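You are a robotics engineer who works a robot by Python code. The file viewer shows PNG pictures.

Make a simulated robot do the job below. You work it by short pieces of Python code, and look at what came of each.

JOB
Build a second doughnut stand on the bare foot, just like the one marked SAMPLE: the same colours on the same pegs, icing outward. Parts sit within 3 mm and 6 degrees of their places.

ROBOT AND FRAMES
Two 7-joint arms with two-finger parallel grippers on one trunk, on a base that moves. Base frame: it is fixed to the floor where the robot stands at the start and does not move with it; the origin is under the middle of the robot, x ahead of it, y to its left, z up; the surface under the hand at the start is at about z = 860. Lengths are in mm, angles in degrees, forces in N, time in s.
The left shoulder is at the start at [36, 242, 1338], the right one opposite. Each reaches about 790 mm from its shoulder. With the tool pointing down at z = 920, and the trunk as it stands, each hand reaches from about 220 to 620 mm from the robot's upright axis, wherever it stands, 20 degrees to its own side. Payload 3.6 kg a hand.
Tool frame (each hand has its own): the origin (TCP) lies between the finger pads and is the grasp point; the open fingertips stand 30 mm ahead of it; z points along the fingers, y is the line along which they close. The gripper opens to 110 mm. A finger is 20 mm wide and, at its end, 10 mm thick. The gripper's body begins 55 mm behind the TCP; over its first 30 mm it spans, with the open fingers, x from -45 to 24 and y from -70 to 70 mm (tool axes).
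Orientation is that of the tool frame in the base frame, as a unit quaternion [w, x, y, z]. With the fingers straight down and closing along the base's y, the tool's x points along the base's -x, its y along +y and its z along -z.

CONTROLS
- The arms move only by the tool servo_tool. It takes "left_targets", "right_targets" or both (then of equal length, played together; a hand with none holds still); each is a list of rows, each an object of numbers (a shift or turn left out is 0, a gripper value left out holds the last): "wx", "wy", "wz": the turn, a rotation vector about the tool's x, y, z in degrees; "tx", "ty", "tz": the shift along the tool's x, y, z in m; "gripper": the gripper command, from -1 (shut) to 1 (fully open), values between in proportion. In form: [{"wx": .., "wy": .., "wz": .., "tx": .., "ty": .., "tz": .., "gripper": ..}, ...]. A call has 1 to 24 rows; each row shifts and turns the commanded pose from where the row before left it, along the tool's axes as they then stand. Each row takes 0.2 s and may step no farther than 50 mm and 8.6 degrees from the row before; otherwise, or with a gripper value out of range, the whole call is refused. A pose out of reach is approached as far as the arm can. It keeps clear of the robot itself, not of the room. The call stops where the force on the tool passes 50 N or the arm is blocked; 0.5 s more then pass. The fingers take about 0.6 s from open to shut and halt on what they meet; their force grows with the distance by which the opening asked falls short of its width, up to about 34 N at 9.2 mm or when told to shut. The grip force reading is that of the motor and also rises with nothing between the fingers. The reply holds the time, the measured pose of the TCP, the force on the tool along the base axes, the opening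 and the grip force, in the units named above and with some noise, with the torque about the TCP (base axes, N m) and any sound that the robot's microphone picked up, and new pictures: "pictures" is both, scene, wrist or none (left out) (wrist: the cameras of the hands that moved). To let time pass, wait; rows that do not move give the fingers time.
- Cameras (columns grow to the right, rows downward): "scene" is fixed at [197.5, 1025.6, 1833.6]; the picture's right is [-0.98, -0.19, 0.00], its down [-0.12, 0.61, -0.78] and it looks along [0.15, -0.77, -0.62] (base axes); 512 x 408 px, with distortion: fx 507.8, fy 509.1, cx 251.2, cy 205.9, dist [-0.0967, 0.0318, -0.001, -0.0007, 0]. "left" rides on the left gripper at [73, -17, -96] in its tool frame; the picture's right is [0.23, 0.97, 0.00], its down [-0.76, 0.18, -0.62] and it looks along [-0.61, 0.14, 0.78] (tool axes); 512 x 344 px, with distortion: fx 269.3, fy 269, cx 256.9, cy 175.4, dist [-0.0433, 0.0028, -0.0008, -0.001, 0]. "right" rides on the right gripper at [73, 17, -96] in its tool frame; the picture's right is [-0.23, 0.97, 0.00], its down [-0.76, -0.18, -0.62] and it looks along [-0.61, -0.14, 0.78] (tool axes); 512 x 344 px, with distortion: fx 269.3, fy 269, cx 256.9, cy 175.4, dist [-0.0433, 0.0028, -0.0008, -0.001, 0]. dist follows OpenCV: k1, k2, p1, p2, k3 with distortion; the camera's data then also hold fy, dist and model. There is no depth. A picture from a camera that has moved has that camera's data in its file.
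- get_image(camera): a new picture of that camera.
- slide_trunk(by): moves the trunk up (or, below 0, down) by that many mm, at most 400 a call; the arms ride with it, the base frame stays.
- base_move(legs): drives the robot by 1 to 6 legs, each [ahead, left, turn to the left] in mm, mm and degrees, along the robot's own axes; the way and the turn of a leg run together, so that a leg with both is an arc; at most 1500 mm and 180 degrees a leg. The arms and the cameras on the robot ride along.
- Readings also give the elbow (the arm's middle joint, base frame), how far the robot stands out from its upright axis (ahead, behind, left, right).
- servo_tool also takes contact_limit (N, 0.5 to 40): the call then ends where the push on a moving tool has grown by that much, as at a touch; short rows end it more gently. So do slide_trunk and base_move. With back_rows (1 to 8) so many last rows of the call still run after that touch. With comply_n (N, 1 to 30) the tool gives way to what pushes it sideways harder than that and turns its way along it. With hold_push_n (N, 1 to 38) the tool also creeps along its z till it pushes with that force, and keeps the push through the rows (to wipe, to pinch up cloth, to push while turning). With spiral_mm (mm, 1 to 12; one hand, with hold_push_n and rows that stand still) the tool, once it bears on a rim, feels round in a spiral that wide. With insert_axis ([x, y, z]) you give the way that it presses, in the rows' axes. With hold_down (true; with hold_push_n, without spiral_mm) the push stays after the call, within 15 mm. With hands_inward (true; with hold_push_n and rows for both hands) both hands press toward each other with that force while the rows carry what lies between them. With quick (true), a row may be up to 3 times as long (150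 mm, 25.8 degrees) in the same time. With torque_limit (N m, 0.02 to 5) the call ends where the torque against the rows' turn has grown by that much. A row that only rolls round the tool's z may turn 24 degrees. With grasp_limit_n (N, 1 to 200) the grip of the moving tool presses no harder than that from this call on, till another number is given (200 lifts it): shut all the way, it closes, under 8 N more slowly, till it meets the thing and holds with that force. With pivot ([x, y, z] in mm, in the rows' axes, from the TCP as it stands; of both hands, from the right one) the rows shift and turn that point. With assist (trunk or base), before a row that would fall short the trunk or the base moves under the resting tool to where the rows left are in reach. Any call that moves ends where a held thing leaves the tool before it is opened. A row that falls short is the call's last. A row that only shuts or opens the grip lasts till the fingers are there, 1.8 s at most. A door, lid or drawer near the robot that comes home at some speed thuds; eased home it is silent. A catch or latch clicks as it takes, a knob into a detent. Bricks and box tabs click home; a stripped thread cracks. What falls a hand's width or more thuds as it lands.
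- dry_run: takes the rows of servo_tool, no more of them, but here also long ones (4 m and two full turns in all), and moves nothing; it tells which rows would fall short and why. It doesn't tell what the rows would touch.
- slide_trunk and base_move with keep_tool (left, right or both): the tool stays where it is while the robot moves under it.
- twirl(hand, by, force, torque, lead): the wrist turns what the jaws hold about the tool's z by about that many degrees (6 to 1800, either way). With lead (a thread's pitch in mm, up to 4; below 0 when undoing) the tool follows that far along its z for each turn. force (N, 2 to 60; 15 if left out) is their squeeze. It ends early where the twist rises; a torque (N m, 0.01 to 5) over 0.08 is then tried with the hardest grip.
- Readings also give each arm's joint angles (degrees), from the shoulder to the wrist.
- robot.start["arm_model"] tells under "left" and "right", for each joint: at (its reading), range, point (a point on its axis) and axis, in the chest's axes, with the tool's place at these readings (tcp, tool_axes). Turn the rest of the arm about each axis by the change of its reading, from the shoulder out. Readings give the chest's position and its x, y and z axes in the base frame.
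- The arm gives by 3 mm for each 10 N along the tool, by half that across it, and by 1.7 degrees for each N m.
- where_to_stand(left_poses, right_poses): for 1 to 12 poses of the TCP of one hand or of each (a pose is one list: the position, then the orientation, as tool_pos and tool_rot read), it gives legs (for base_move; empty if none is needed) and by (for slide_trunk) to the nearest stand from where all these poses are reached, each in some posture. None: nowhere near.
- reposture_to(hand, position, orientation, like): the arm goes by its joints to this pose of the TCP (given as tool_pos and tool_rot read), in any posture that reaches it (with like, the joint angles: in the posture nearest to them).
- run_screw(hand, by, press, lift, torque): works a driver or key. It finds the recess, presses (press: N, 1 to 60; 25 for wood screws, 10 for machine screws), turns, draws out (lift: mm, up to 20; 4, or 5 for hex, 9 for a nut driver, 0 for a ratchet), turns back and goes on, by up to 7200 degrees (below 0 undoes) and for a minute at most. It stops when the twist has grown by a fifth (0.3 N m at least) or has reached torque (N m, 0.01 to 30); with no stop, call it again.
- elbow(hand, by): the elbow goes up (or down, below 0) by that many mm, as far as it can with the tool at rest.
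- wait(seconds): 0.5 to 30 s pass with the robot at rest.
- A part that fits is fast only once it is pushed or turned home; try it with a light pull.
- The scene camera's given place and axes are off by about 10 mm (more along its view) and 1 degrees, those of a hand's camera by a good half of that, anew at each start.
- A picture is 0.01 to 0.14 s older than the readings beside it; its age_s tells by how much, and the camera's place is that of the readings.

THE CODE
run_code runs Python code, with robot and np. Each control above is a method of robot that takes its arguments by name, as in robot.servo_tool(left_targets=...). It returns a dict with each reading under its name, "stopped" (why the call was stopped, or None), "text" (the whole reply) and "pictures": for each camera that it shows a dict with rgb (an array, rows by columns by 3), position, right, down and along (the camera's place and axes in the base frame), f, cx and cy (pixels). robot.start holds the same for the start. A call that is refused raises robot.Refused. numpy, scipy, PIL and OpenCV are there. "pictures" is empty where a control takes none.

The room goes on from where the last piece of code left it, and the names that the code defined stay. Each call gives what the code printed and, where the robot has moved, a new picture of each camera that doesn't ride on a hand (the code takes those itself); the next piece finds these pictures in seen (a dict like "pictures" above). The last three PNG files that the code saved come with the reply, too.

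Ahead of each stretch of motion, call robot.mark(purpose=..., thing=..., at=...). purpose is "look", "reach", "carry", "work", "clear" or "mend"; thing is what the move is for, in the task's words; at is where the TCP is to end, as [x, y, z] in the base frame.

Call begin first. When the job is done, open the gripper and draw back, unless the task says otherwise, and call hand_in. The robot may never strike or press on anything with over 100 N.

Request:
begin()

```text
The code runs in /workdir/runs/start0.
time_s: 0.0
left_tool_pos: [303.9, 169.9, 1163.2]
left_tool_rot: [-0.001, -0.002, 1.0, -0.001]
left_wrist_force: [0.1, -0.1, 0.3]
left_ft_torque: [0.0, 0.01, -0.02]
left_gripper_width: 109.8
left_finger_force: 0.1
left_joint angles: [93.4, 48.4, -87.3, 136.4, -123.8, 112.1, -128.5]
left_elbow: [265.1, 457.6, 1342.5]
right_tool_pos: [338.8, -80.1, 1168.3]
right_tool_rot: [0.001, 0.0, 1.0, 0.0]
right_wrist_force: [-0.1, -0.4, 0.4]
right_ft_torque: [0.04, -0.02, 0.0]
right_gripper_width: 109.8
right_finger_force: 0.0
right_joint angles: [102.0, 29.0, -95.6, 121.7, -115.4, 102.4, -119.8]
right_elbow: [318.3, -365.6, 1384.4]
trunk travel left (down, up): [-452.0, 311.0]
robot x, y, heading: [4.8, -1.7, 0.0]
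stands out: [398.0, 275.0, 519.0, 428.0]
chest position: [17.2, 0.2, 1338.7]
chest axes: [[0.9989, 0.0, -0.0462], [0.0, 1.0, -0.0001], [0.0462, 0.0001, 0.9989]]
at 0 s; pictures: scene
```

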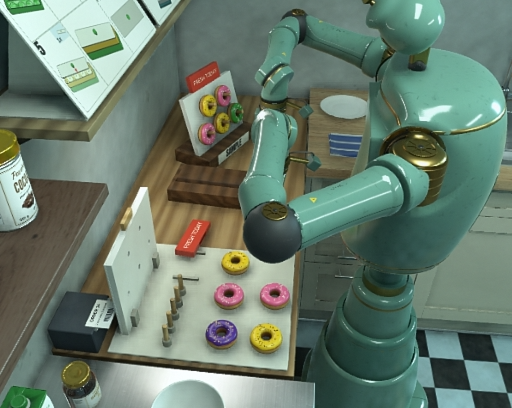

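```python
from PIL import Image
import cv2, json
print(robot.start.keys())
print(robot.start['arm_model'])
P={}
def sv(rgb,name,k=2):
    im=Image.fromarray(np.asarray(rgb).astype(np.uint8)); im=im.resize((int(im.width*k),int(im.height*k)),Image.LANCZOS); im.save(name)
for c in ['scene','left','right']:
    r=robot.get_image(camera=c)
    P[c]=r['pictures'][c]
    print({k:v for k,v in P[c].items() if k!='rgb'})
    sv(P[c]['rgb'],c+'0.png',3 if c=='scene' else 2.5)
```

```text
dict_keys(['stopped', 'text', 'time_s', 'left_tool_pos', 'left_tool_rot', 'left_wrist_force', 'left_ft_torque', 'left_gripper_width', 'left_finger_force', 'left_joint angles', 'left_elbow', 'right_tool_pos', 'right_tool_rot', 'right_wrist_force', 'right_ft_torque', 'right_gripper_width', 'right_finger_force', 'right_joint angles', 'right_elbow', 'trunk travel left (down, up)', 'robot x, y, heading', 'stands out', 'chest position', 'chest axes', 'pictures', 'arm_model'])
{'left': {'at': [93.38, 48.43, -87.28, 136.35, -123.8, 112.09, -128.45], 'range': [[-66.0, 170.0], [-23.0, 147.0], [-147.0, 147.0], [2.0, 144.0], [-164.0, 164.0], [-164.0, 164.0], [-172.0, 172.0]], 'point': [[19.4, 173.6, 0.2], [19.4, 241.6, 0.3], [81.4, 311.7, 3.9], [247.8, 455.7, 15.2], [279.9, 364.8, 21.1], [286.5, 169.1, 27.9], [288.9, 169.1, -27.0]], 'axis': [[0.0, -1.0, -0.0001], [-0.0593, -0.0001, 0.9982], [-0.6624, -0.7481, -0.0394], [0.0947, -0.0314, -0.995], [-0.0337, 0.9988, -0.0347], [0.6535, 0.5412, 0.5292], [-0.0447, 0.0013, 0.999]], 'slides': [False, False, False, False, False, False, False], 'tcp': [295.0, 168.9, -161.9], 'tool_axes': [[-0.999, -0.003, -0.0447], [-0.0029, 1.0, -0.0015], [0.0447, -0.0013, -0.999]]}, 'right': {'at': [102.02, 28.98, -95.55, 121.75, -115.36, 102.38, -119.82], 'range': [[-66.0, 170.0],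 [-23.0, 147.0], [-147.0, 147.0], [2.0, 144.0], [-164.0, 164.0], [-164.0, 164.0], [-172.0, 172.0]], 'point': [[19.4, -173.7, 0.2], [19.4, -241.8, 0.2], [99.5, -287.1, 17.3], [300.7, -367.5, 57.3], [326.5, -274.5, 53.6], [320.3, -79.5, 35.8], [322.8, -79.5, -19.2]], 'axis': [[0.0, -1.0, -0.0001], [0.2086, 0.0001, -0.978], [0.8556, -0.4845, 0.1825], [-0.1618, 0.0846, 0.9832], [-0.0319, 0.9953, -0.0909], [-0.7278, 0.4304, -0.534], [0.0458, 0.0001, -0.999]], 'slides': [False, False, False, False, False, False, False], 'tcp': [329.0, -79.5, -154.0], 'tool_axes': [[-0.999, -0.0004, -0.0458], [-0.0004, 1.0, 0.0001], [0.0458, 0.0001, -0.999]]}}
{'position': array([ 197.5, 1025.6, 1833.6]), 'right': array([-0.9826, -0.1858,  0.    ]), 'down': array([-0.1161,  0.614 , -0.7807]), 'along': array([ 0.1451, -0.7671, -0.6249]), 'f': 507.8, 'cx': 251.2, 'cy': 205.9, 'fy': 509.1, 'dist': array([-0.0967,  0.0318, -0.001 , -0.0007,  0.    ]), 'model': 'radial', 'age_s': 0.048}
{'position': array([ 232.5,  151.9, 1258.9]), 'right': array([-0.2309,  0.973 , -0.0022]), 'down': array([0.7613, 0.1821, 0.6223]), 'along': array([ 0.6059,  0.142 , -0.7828]), 'f': 269.3, 'cx': 256.9, 'cy': 175.4, 'fy': 269.0, 'dist': array([-0.0433,  0.0028, -0.0008, -0.001 ,  0.    ]), 'model': 'radial', 'age_s': 0.024}
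{'position': array([ 265.5,  -62.8, 1265.2]), 'right': array([ 0.2266,  0.974 , -0.002 ]), 'down': array([ 0.7627, -0.1762,  0.6223]), 'along': array([ 0.6057, -0.1425, -0.7828]), 'f': 269.3, 'cx': 256.9, 'cy': 175.4, 'fy': 269.0, 'dist': array([-0.0433,  0.0028, -0.0008, -0.001 ,  0.    ]), 'model': 'radial', 'age_s': 0.034}
at 0 s; pictures: scene0.png, left0.png, right0.png
```

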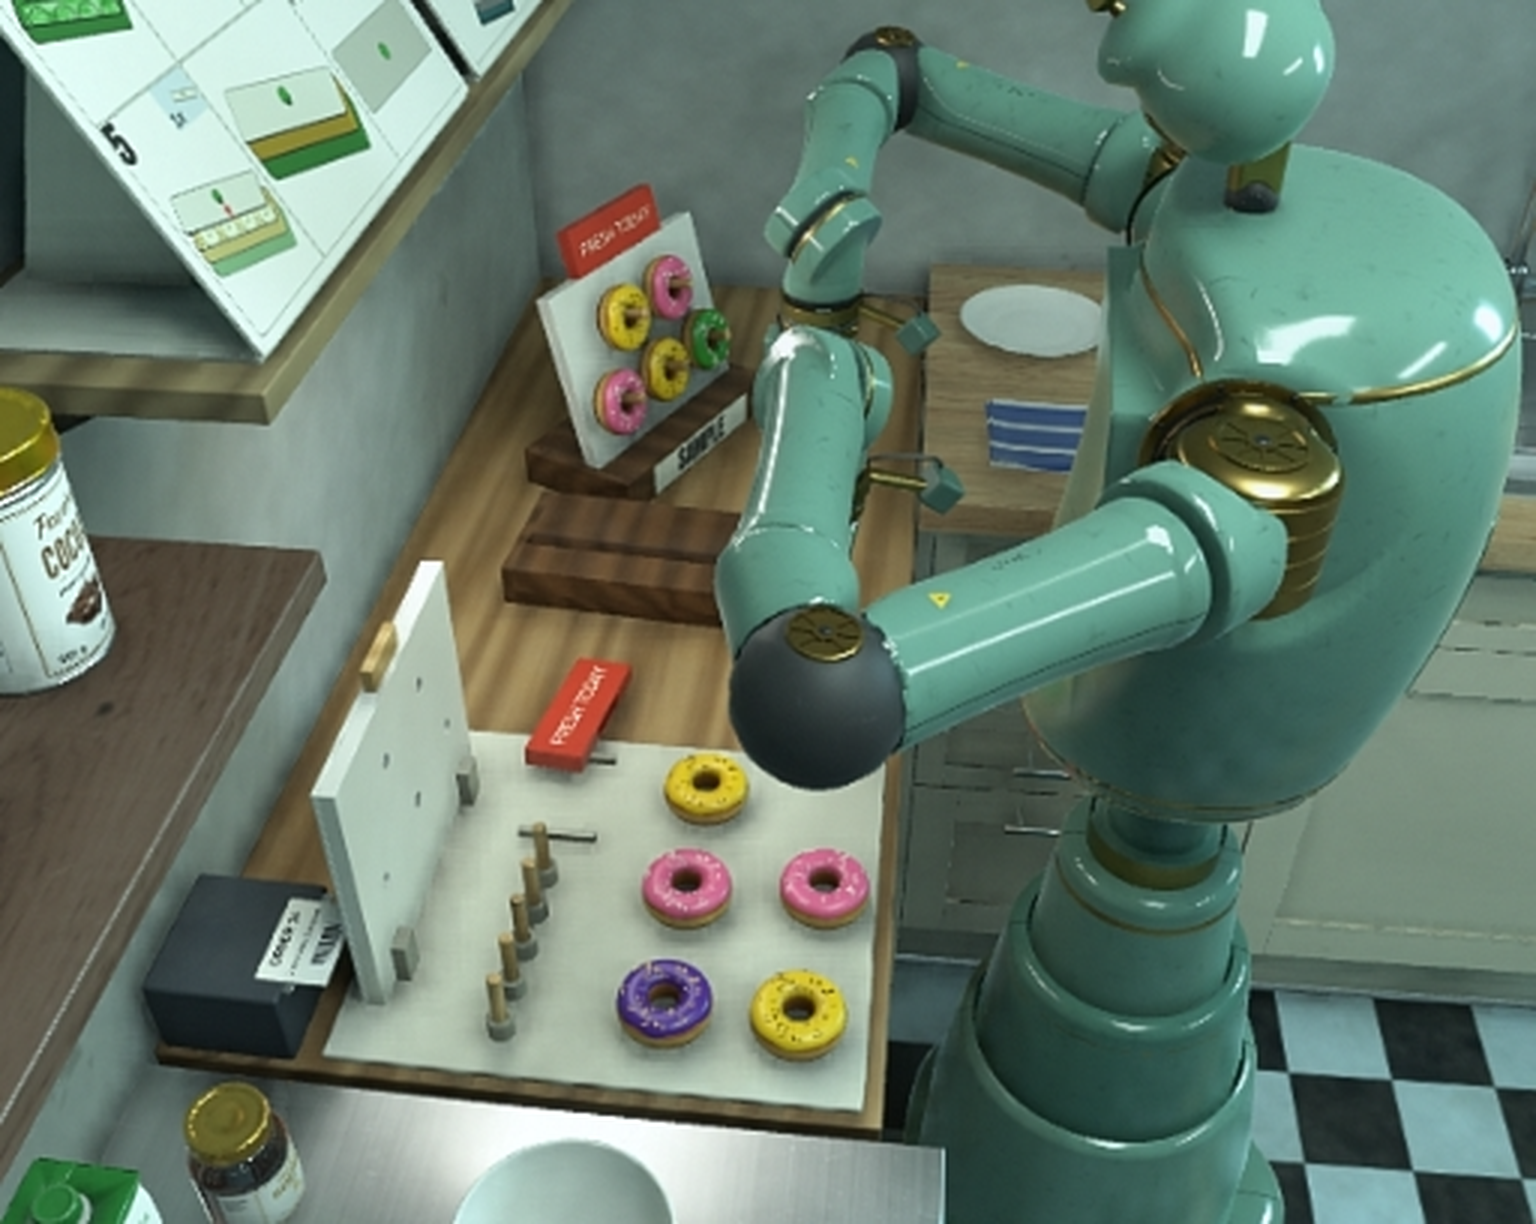

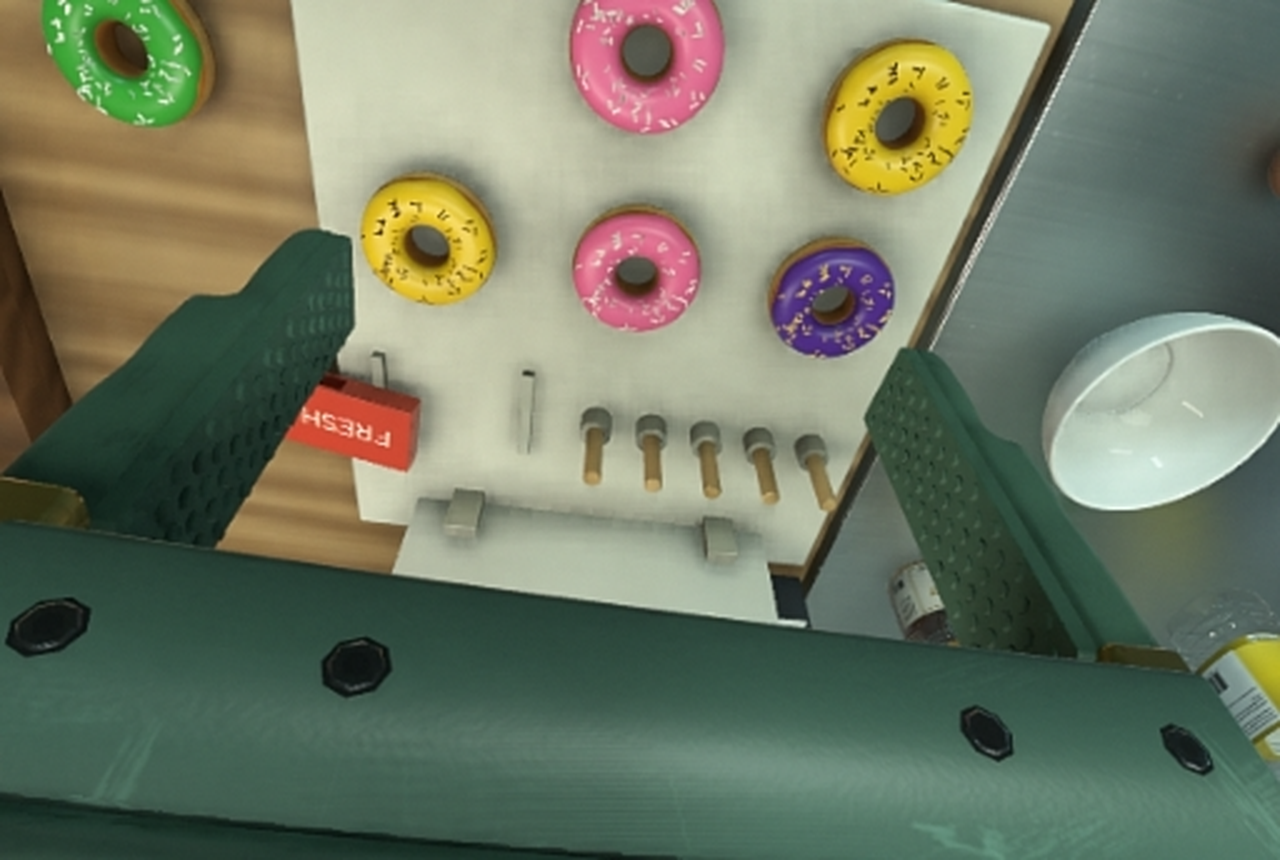

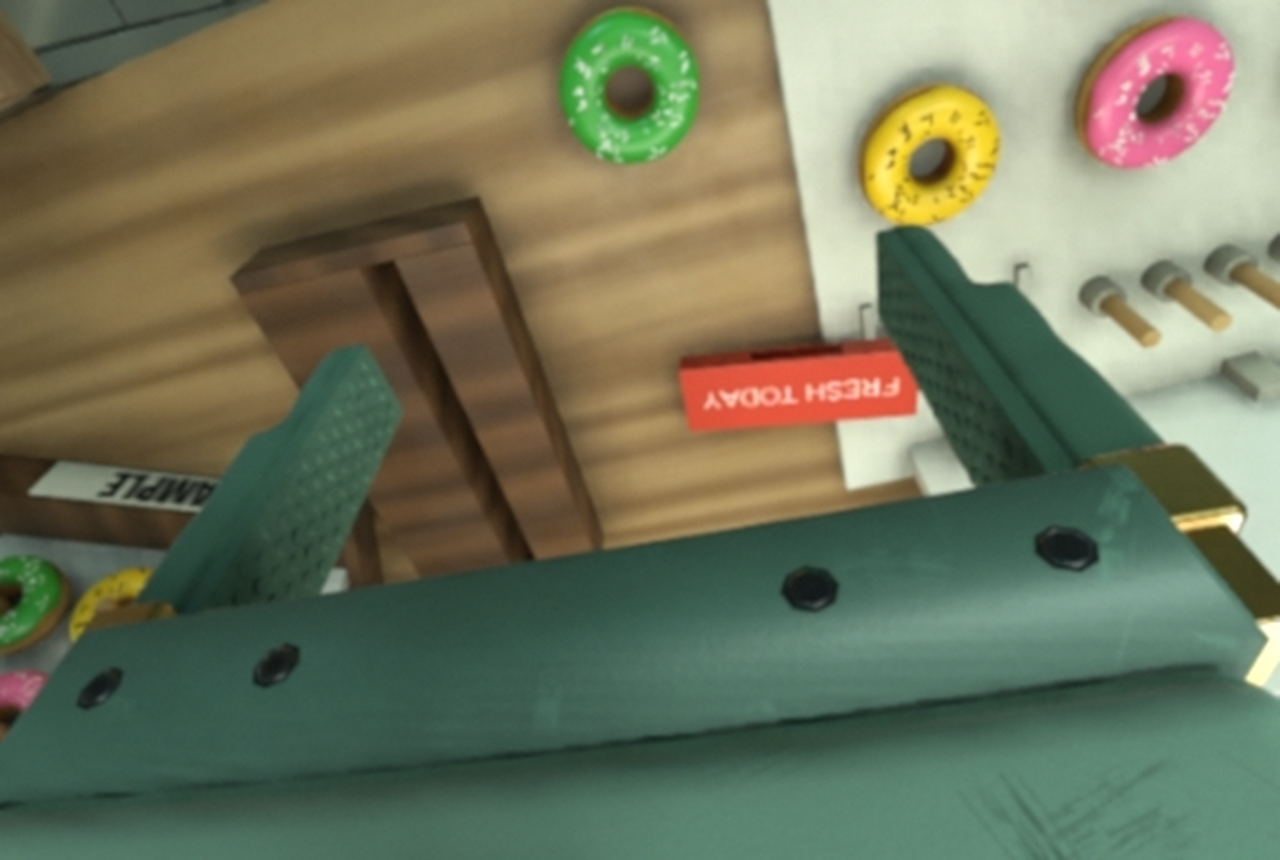

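```python
from scipy.spatial.transform import Rotation as Rot, Slerp
np.set_printoptions(precision=2,suppress=True,linewidth=160)
def shot(c,n=6):
    ps=[robot.get_image(camera=c)['pictures'][c] for i in range(n)]
    p=dict(ps[-1]); p['rgb']=np.mean([q['rgb'].astype(float) for q in ps],0)
    for k in ['position','right','down','along']: p[k]=np.mean([q[k] for q in ps],0)
    return p
def Kof(p): return np.array([[p['f'],0,p['cx']],[0,p['fy'],p['cy']],[0,0,1.]])
def Rof(p):
    M=np.array([p['right'],p['down'],p['along']]); u,s,v=np.linalg.svd(M); return u@v
def ray(p,uv):
    x=cv2.undistortPointsIter(np.array([[uv]],float),Kof(p),np.array(p['dist']),None,None,(3,50,1e-9))[0,0]
    d=Rof(p).T@np.array([x[0],x[1],1]); return np.array(p['position'],float),d/np.linalg.norm(d)
def onz(p,uv,z):
    o,d=ray(p,uv); return o+d*(z-o[2])/d[2]
def onplane(p,uv,p0,n):
    o,d=ray(p,uv); return o+d*((np.array(p0)-o)@n)/(d@n)
def proj(p,X):
    X=np.atleast_2d(np.array(X,float)); Xc=(X-p['position'])@Rof(p).T
    uv,_=cv2.projectPoints(Xc,np.zeros(3),np.zeros(3),Kof(p),np.array(p['dist'])); return uv[:,0]
def tri(obs):
    A=np.zeros((3,3));b=np.zeros(3);L=[]
    for p,uv in obs:
        o,d=ray(p,uv);M=np.eye(3)-np.outer(d,d);A+=M;b+=M@o;L.append((o,M))
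    X=np.linalg.solve(A,b); return X,[round(float(np.linalg.norm(M@(X-o))),1) for o,M in L]
from PIL import ImageDraw
def crop(p,box,name,k=8,gamma=1.0,pts=None,lines=None,grid=10):
    x0,y0,x1,y1=box
    a=np.clip(np.asarray(p['rgb'],float)/255,0,1)**gamma*255
    im=Image.fromarray(a.astype(np.uint8)).crop(box).resize((int((x1-x0)*k),int((y1-y0)*k)),Image.BICUBIC)
    d=ImageDraw.Draw(im)
    f=lambda u,v:((u-x0+.5)*k,(v-y0+.5)*k)
    if grid:
        for u in range((x0//grid+1)*grid,x1,grid):
            d.line([f(u,y0-.5),(f(u,0)[0],8)],fill=(255,255,0)); d.text((f(u,0)[0]+2,8),str(u),fill=(255,255,0))
        for v in range((y0//grid+1)*grid,y1,grid):
            d.line([f(x0-.5,v),(8,f(0,v)[1])],fill=(255,255,0)); d.text((10,f(0,v)[1]-4),str(v),fill=(255,255,0))
    if pts is not None:
        for u,v in pts:
            x,y=f(u,v); d.line([x-5,y,x+5,y],fill=(0,255,255)); d.line([x,y-5,x,y+5],fill=(0,255,255))
    if lines is not None:
        for L in lines:
            d.line([f(u,v) for u,v in L],fill=(255,0,255))
    im.save(name)
S0=shot('scene',12);L0=shot('left',8);R0=shot('right',8)
crop(S0,(160,50,270,215),'a.png',8,0.7)
crop(S0,(90,175,230,360),'b.png',7,1.0)
crop(R0,(70,60,270,250),'c.png',6,0.6)
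```

```text
at 0 s; pictures: a.png, b.png, c.png
```

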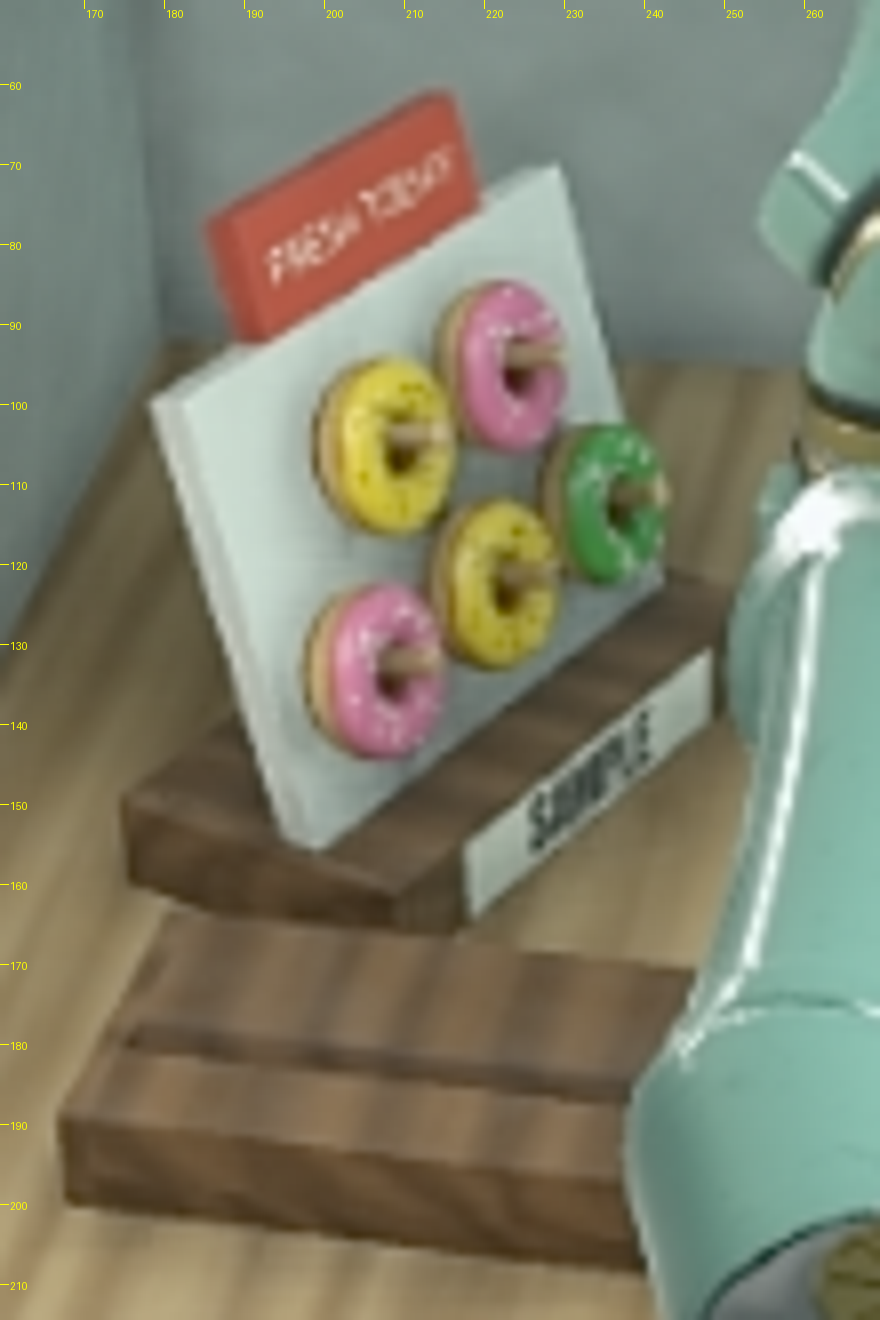

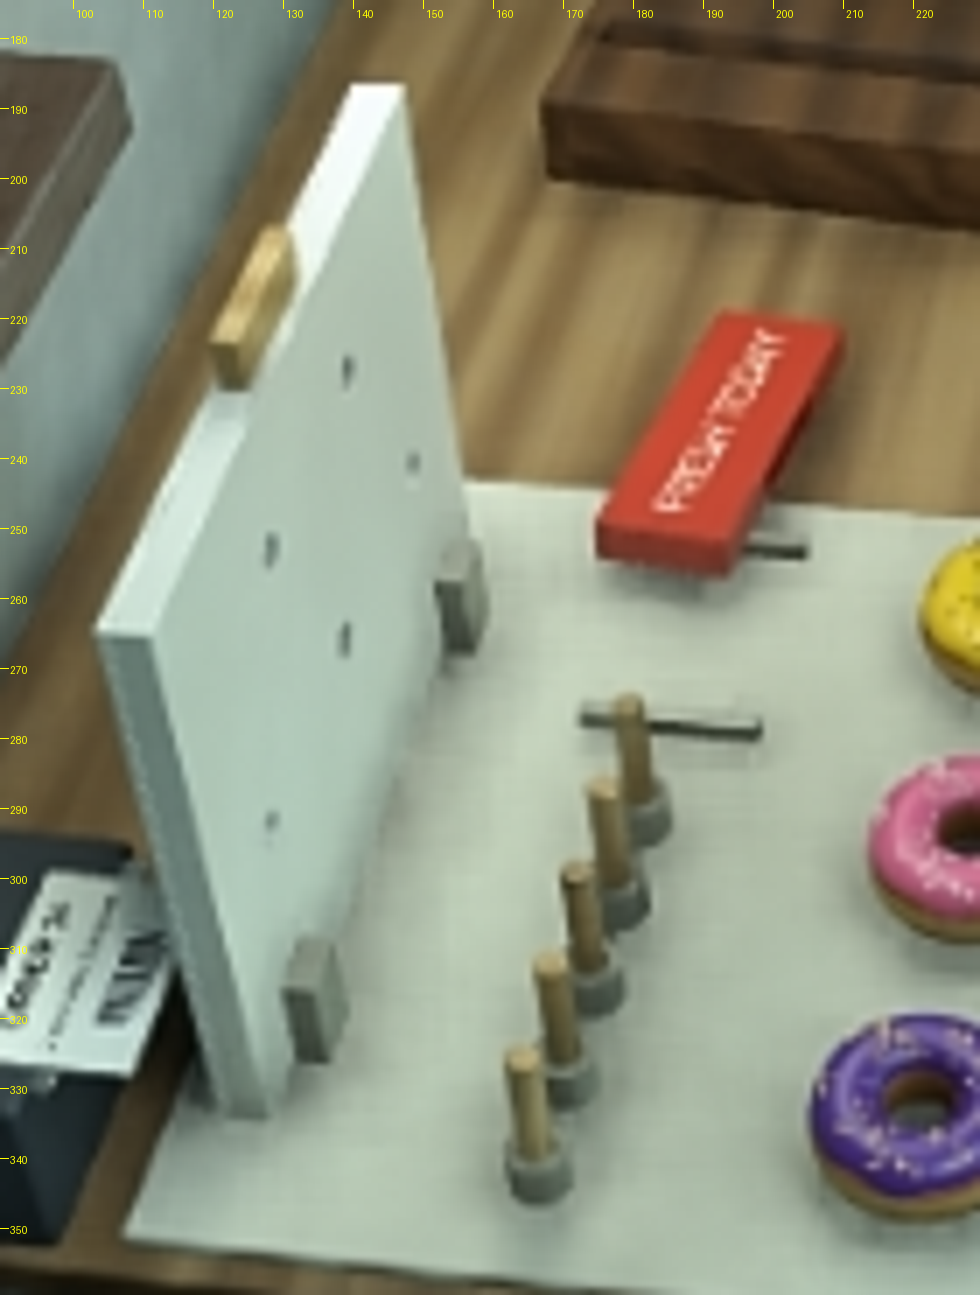

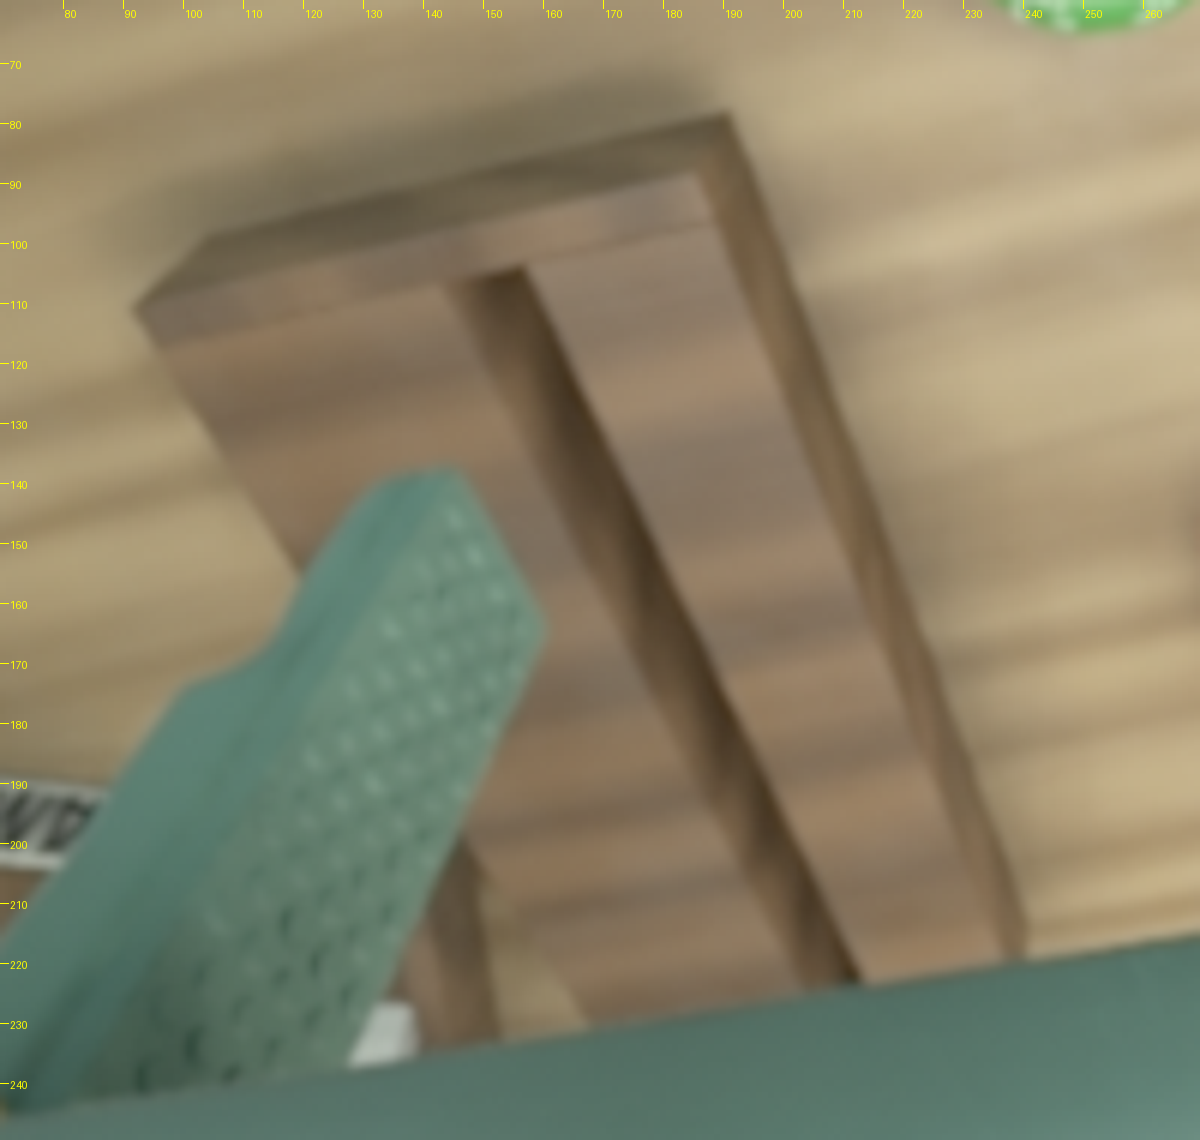

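```python
crop(L0,(100,120,350,260),'a.png',6,1.0)
crop(R0,(255,80,512,210),'b.png',6,1.0)
crop(S0,(195,235,305,385),'c.png',8,1.0)
for n,uv in dict(c1=(191,78),c2=(103,99)).items(): print(n,onz(R0,uv,860))
for z in (890,895):
  for n,uv in dict(t1=(185,88.5),t2=(91,110.5),s1=(157,103.5),s2=(143,107),s1b=(213,223),s2b=(203.5,224),e=(236.5,219)).items(): print(n,onz(R0,uv,z))
for n,uv in dict(c1=(167.5,200),c2=(240,208),sb=(175.5,160)).items(): print(n,onz(S0,uv,860))
for n,uv in dict(t1=(166.5,188.5),t2=(181,163.5),s=(175,180),st1=(174.5,149),st2=(208.5,161.3),b1=(199,156),b2=(242.5,122.5)).items(): print(n,onz(S0,uv,892))
for n,uv in dict(bb=(128,334),bb2=(121,333.5),m1=(107,351),p1=(166.5,343)).items(): print(n,onz(S0,uv,860))
```

```text
c1 [ 374.66 -190.55  860.  ]
c2 [ 372.72 -339.81  860.  ]
t1 [ 378.67 -194.98  890.  ]
t2 [ 376.67 -347.78  890.  ]
s1 [ 390.24 -244.18  890.  ]
s2 [ 390.41 -267.19  890.  ]
s1b [ 658.56 -248.65  890.  ]
s2b [ 657.14 -269.06  890.  ]
e [ 657.63 -197.65  890.  ]
t1 [ 377.16 -193.22  895.  ]
t2 [ 375.19 -343.98  895.  ]
s1 [ 388.58 -241.76  895.  ]
s2 [ 388.74 -264.46  895.  ]
s1b [ 653.32 -246.17  895.  ]
s2b [ 651.92 -266.31  895.  ]
e [ 652.4  -195.85  895.  ]
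c1 [ 685.6  -149.86  860.  ]
c2 [ 455.22 -153.17  860.  ]
sb [ 728.6  -370.34  860.  ]
t1 [ 690.73 -166.13  892.  ]
t2 [ 686.8  -307.69  892.  ]
s [ 678.24 -214.27  892.  ]
st1 [ 735.26 -389.72  892.  ]
st2 [ 600.19 -337.15  892.  ]
b1 [ 639.95 -362.5   892.  ]
b2 [ 540.58 -613.55  892.  ]
bb [619.01 357.73 860.  ]
bb2 [635.84 359.68 860.  ]
m1 [649.09 412.76 860.  ]
p1 [521.85 364.27 860.  ]
at 0 s; pictures: a.png, b.png, c.png
```

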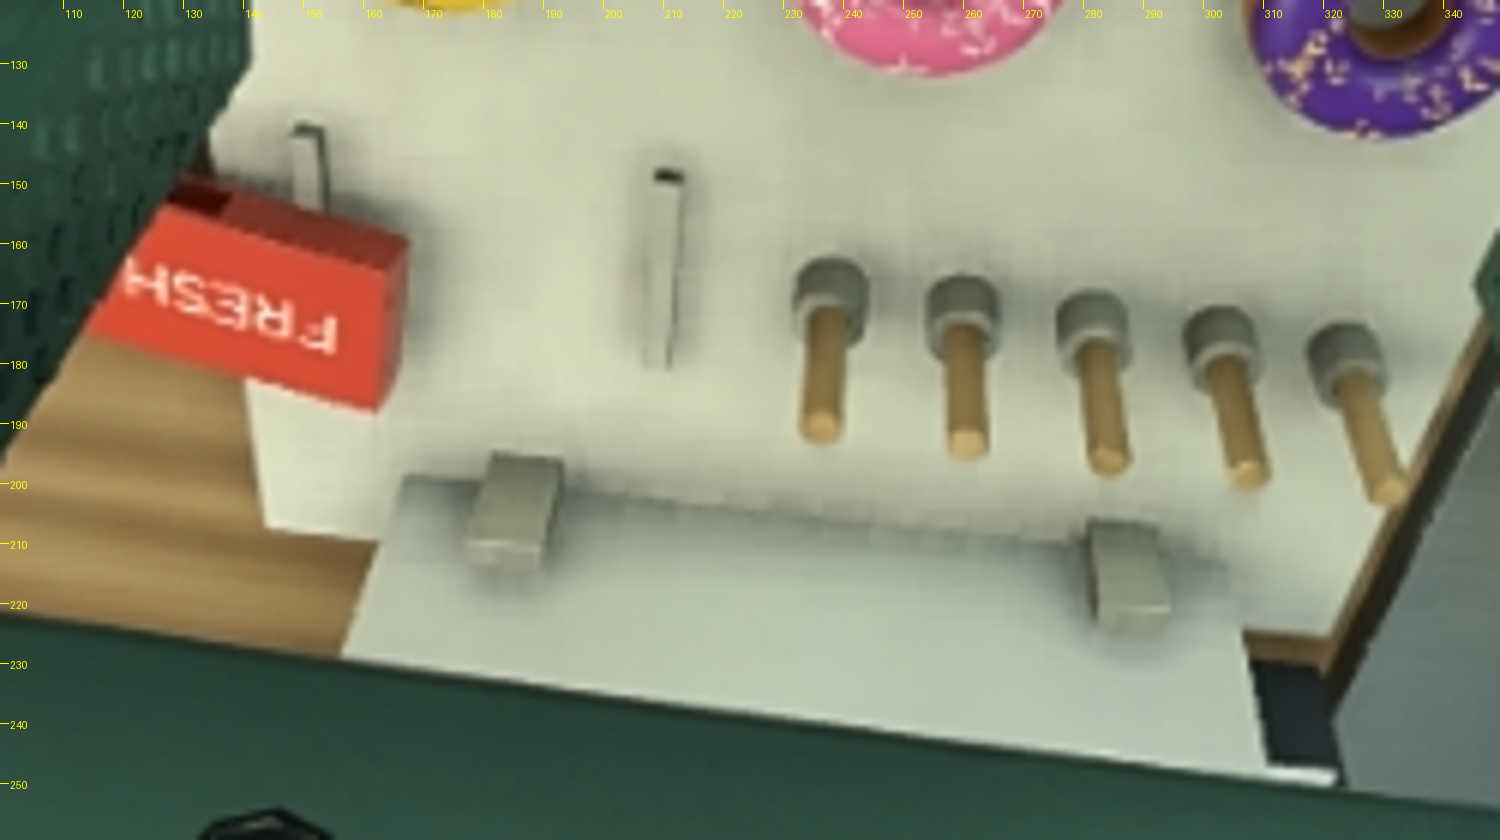

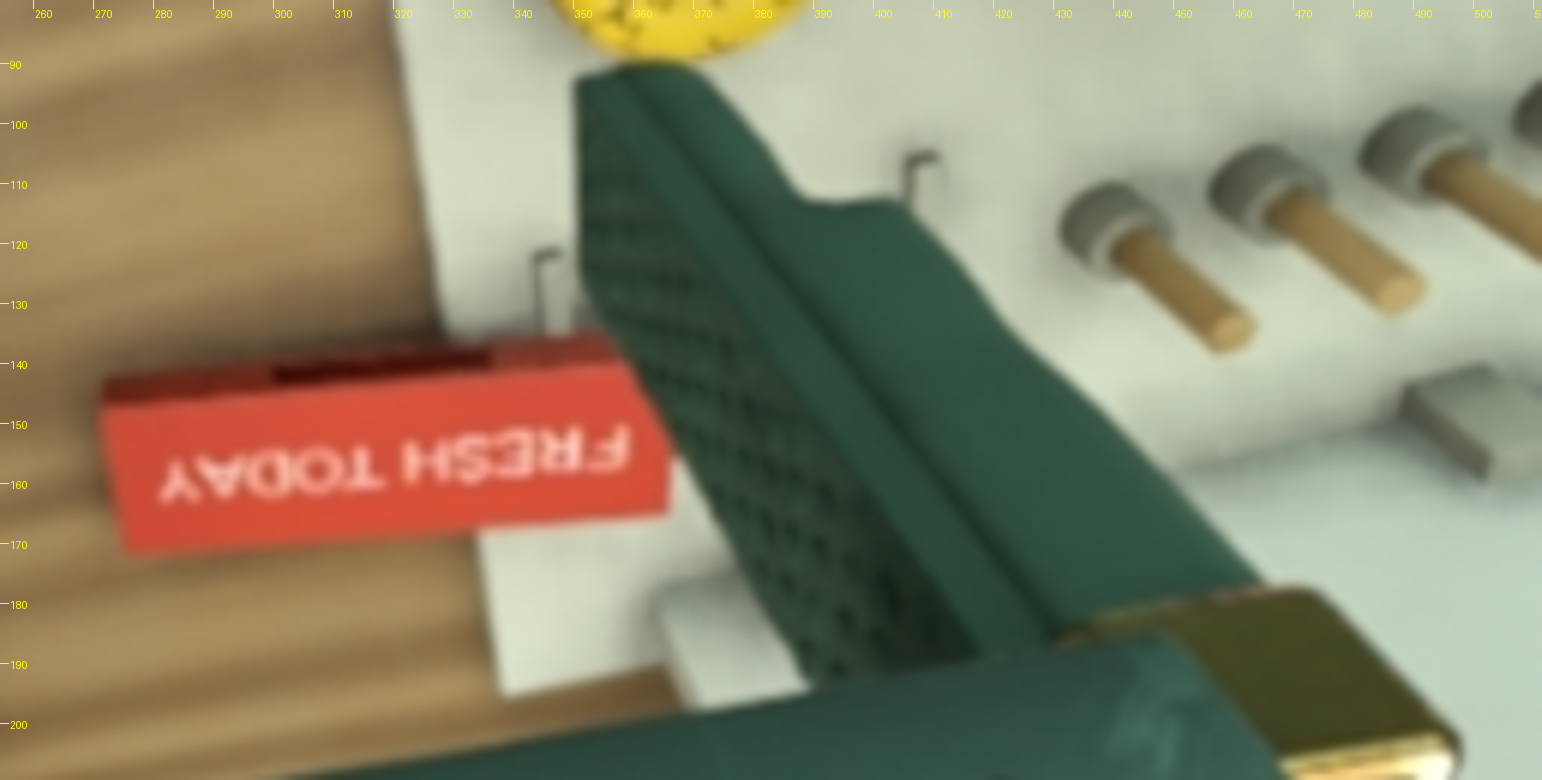

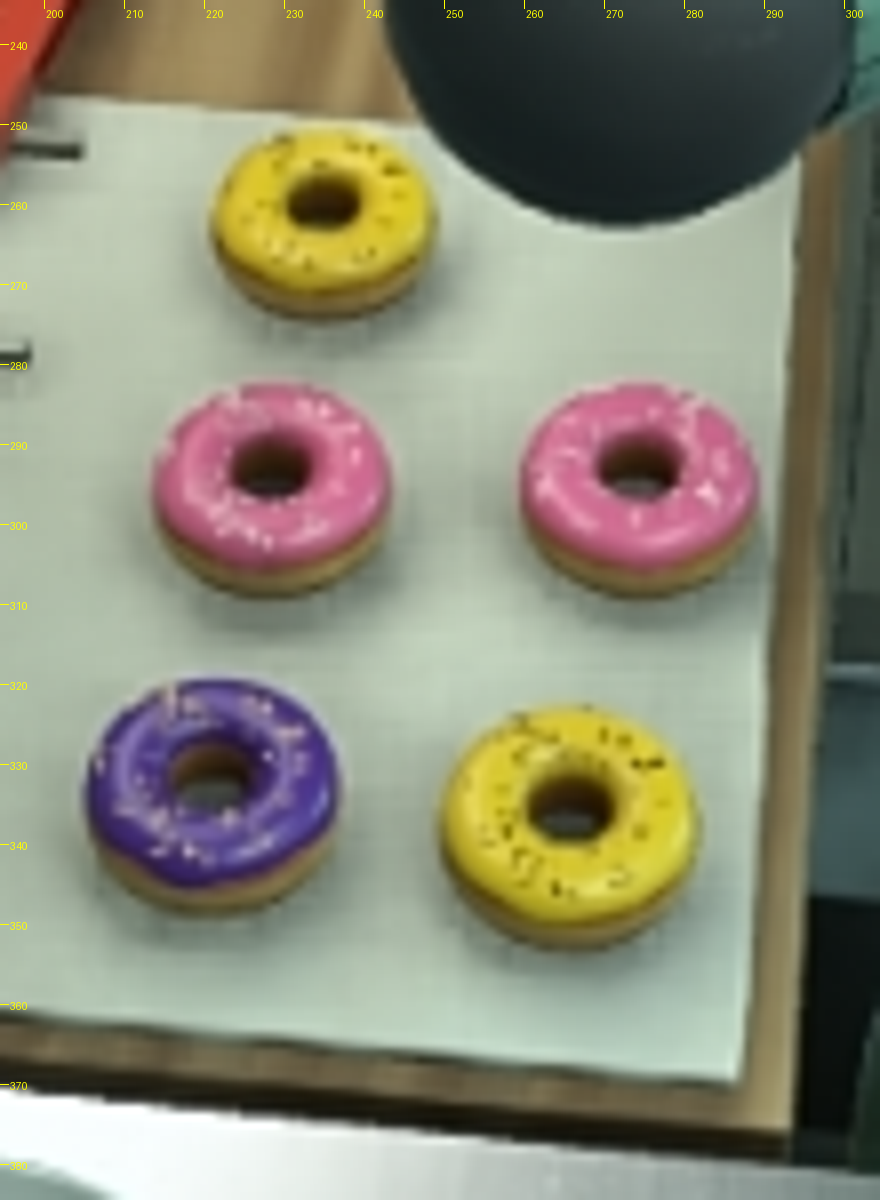

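```python
from scipy.optimize import least_squares
for n,uv in dict(shelfcorner=(88,130),shelfcorner_b=(90,140),shelf_far=(190,0),low=(107,183),low_b=(108.5,192)).items():
    o,d=ray(S0,uv); print(n,[ (o+d*(x-o[0])/d[0]).round(0).tolist() for x in (450,500,550,600,650)])
print('wall corner',onz(S0,(179.5,92),860),onz(S0,(160,128),860),onz(S0,(90,270),860), 'front',onz(S0,(293,375.5),860),onz(S0,(307,100),860))
crop(L0,(60,80,200,220),'a.png',7,0.6)
crop(L0,(320,120,460,270),'b.png',7,0.6)
crop(L0,(0,0,512,160),'c.png',3,1)
```

```text
shelfcorner [[450.0, 607.0, 1568.0], [500.0, 524.0, 1515.0], [550.0, 441.0, 1462.0], [600.0, 358.0, 1410.0], [650.0, 275.0, 1357.0]]
shelfcorner_b [[450.0, 607.0, 1556.0], [500.0, 524.0, 1501.0], [550.0, 441.0, 1446.0], [600.0, 359.0, 1391.0], [650.0, 276.0, 1336.0]]
shelf_far [[450.0, 222.0, 1588.0], [500.0, 62.0, 1539.0], [550.0, -97.0, 1491.0], [600.0, -256.0, 1442.0], [650.0, -415.0, 1394.0]]
low [[450.0, 591.0, 1488.0], [500.0, 505.0, 1420.0], [550.0, 419.0, 1352.0], [600.0, 334.0, 1283.0], [650.0, 248.0, 1215.0]]
low_b [[450.0, 592.0, 1476.0], [500.0, 507.0, 1405.0], [550.0, 421.0, 1335.0], [600.0, 335.0, 1264.0], [650.0, 249.0, 1193.0]]
wall corner [ 870.96 -879.21  860.  ] [ 853.5  -570.93  860.  ] [796.35 179.83 860.  ] front [223.77 394.79 860.  ] [ 325.68 -905.86  860.  ]
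at 0 s; pictures: a.png, b.png, c.png
```

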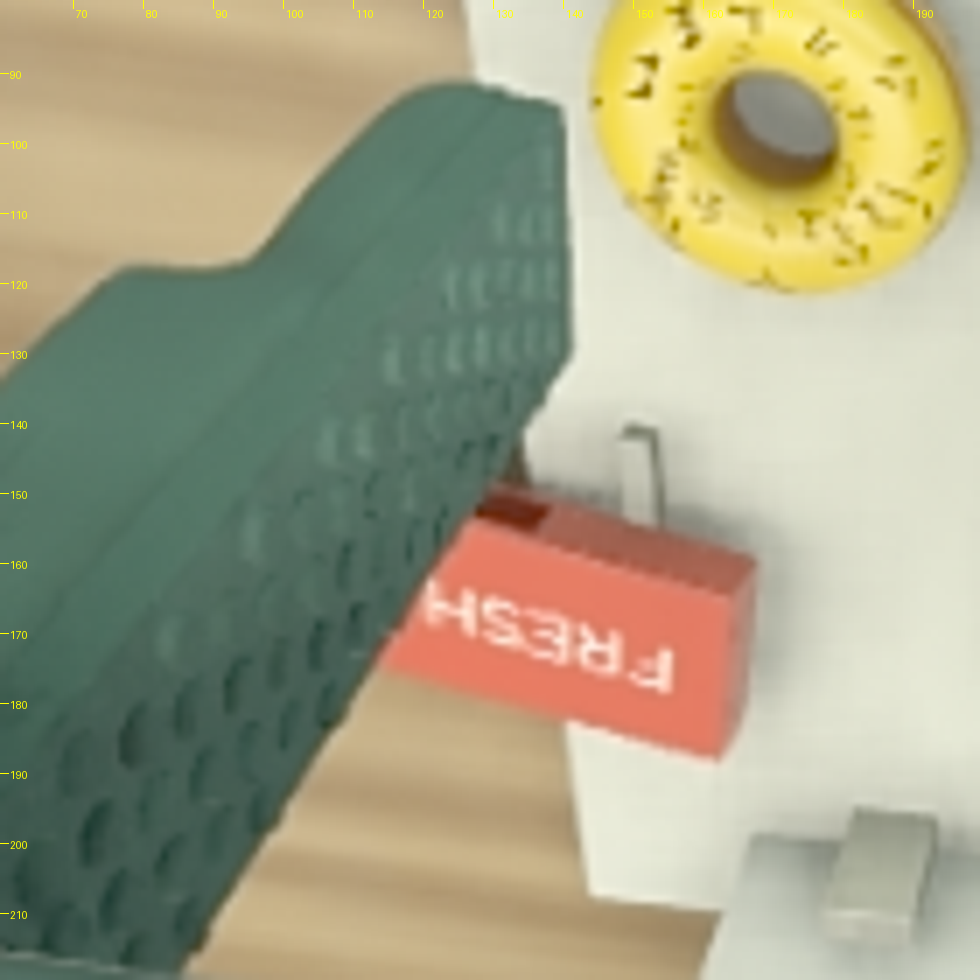

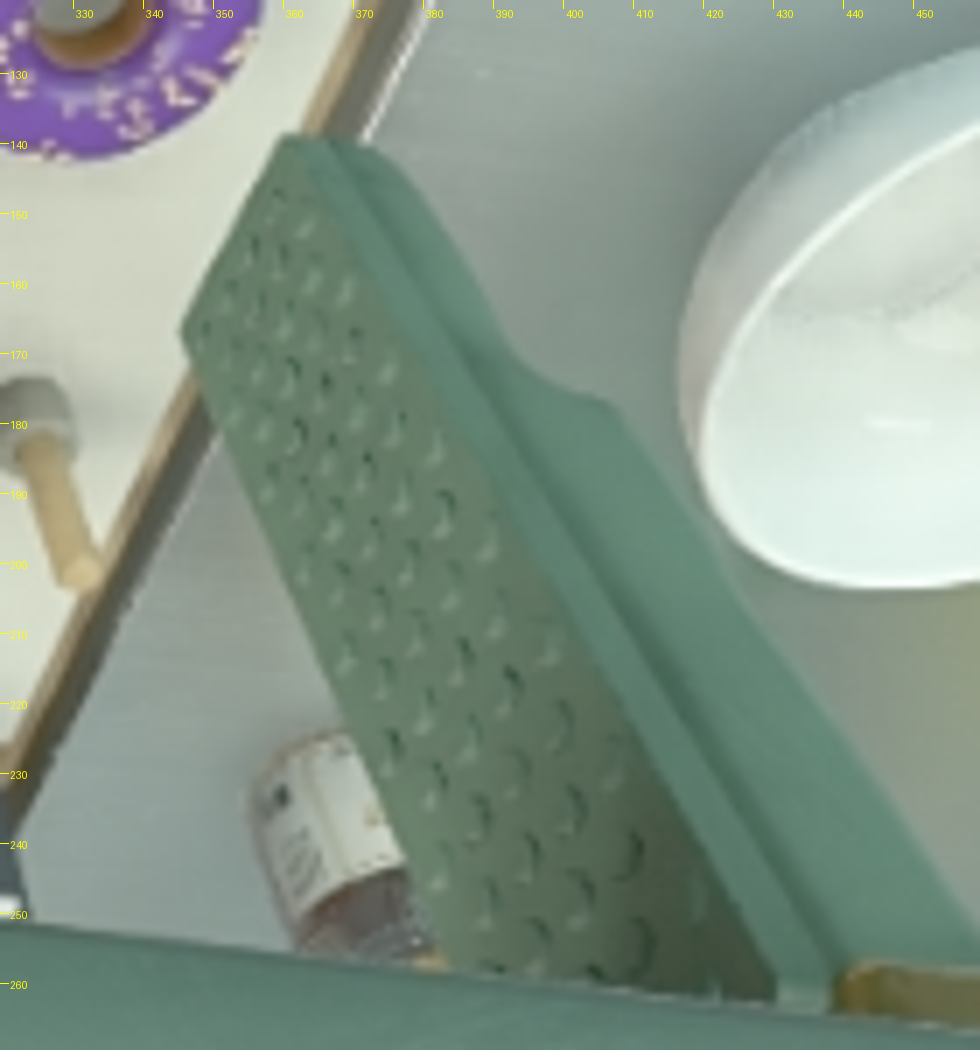

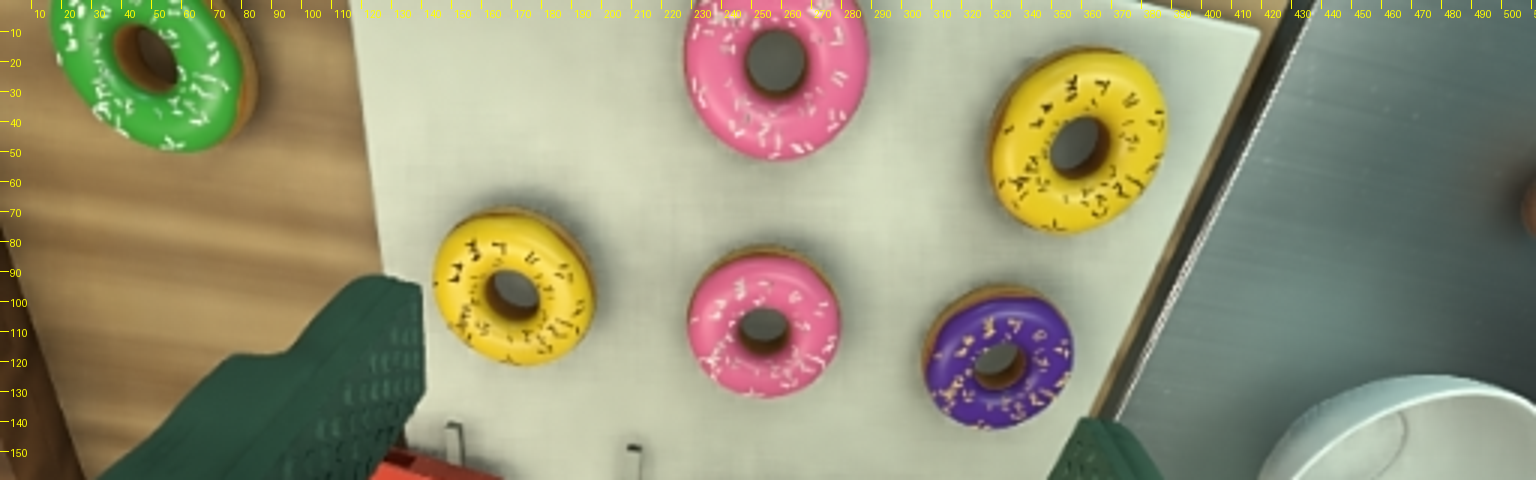

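```python
def q2R(q): return Rot.from_quat([q[1],q[2],q[3],q[0]]).as_matrix()
def R2q(R):
    q=Rot.from_matrix(R).as_quat(); return [float(q[3]),float(q[0]),float(q[1]),float(q[2])]
r=robot.get_image(camera='left'); print(r.keys()); print(r['text'])
st=robot.start
for h,p in (('left',L0),('right',R0)):
    T=np.array(st[h+'_tool_pos']);R=q2R(st[h+'_tool_rot'])
    print(h,R.T@(p['position']-T), (Rof(p)@R).round(4).tolist())
    print(proj(p,[T+R@np.array(v) for v in [(10,-55,30),(-10,-55,30),(10,55,30),(-10,55,30)]]))
```

```text
dict_keys(['stopped', 'text', 'taken', 'pictures'])
taken
left [ 71.66 -17.91 -95.52] [[0.227, 0.9739, 0.0007], [-0.7608, 0.1778, -0.6242], [-0.608, 0.1411, 0.7813]]
[[154.35  97.53]
 [154.36 132.56]
 [361.45 141.56]
 [345.96 169.86]]
right [ 73.11  17.3  -97.05] [[-0.2266, 0.974, 0.0024], [-0.764, -0.1762, -0.6207], [-0.6042, -0.1425, 0.784]]
[[155.92 143.  ]
 [170.95 170.97]
 [360.21 100.32]
 [360.17 134.69]]
at 0 s; pictures: none, as the robot has not moved
```

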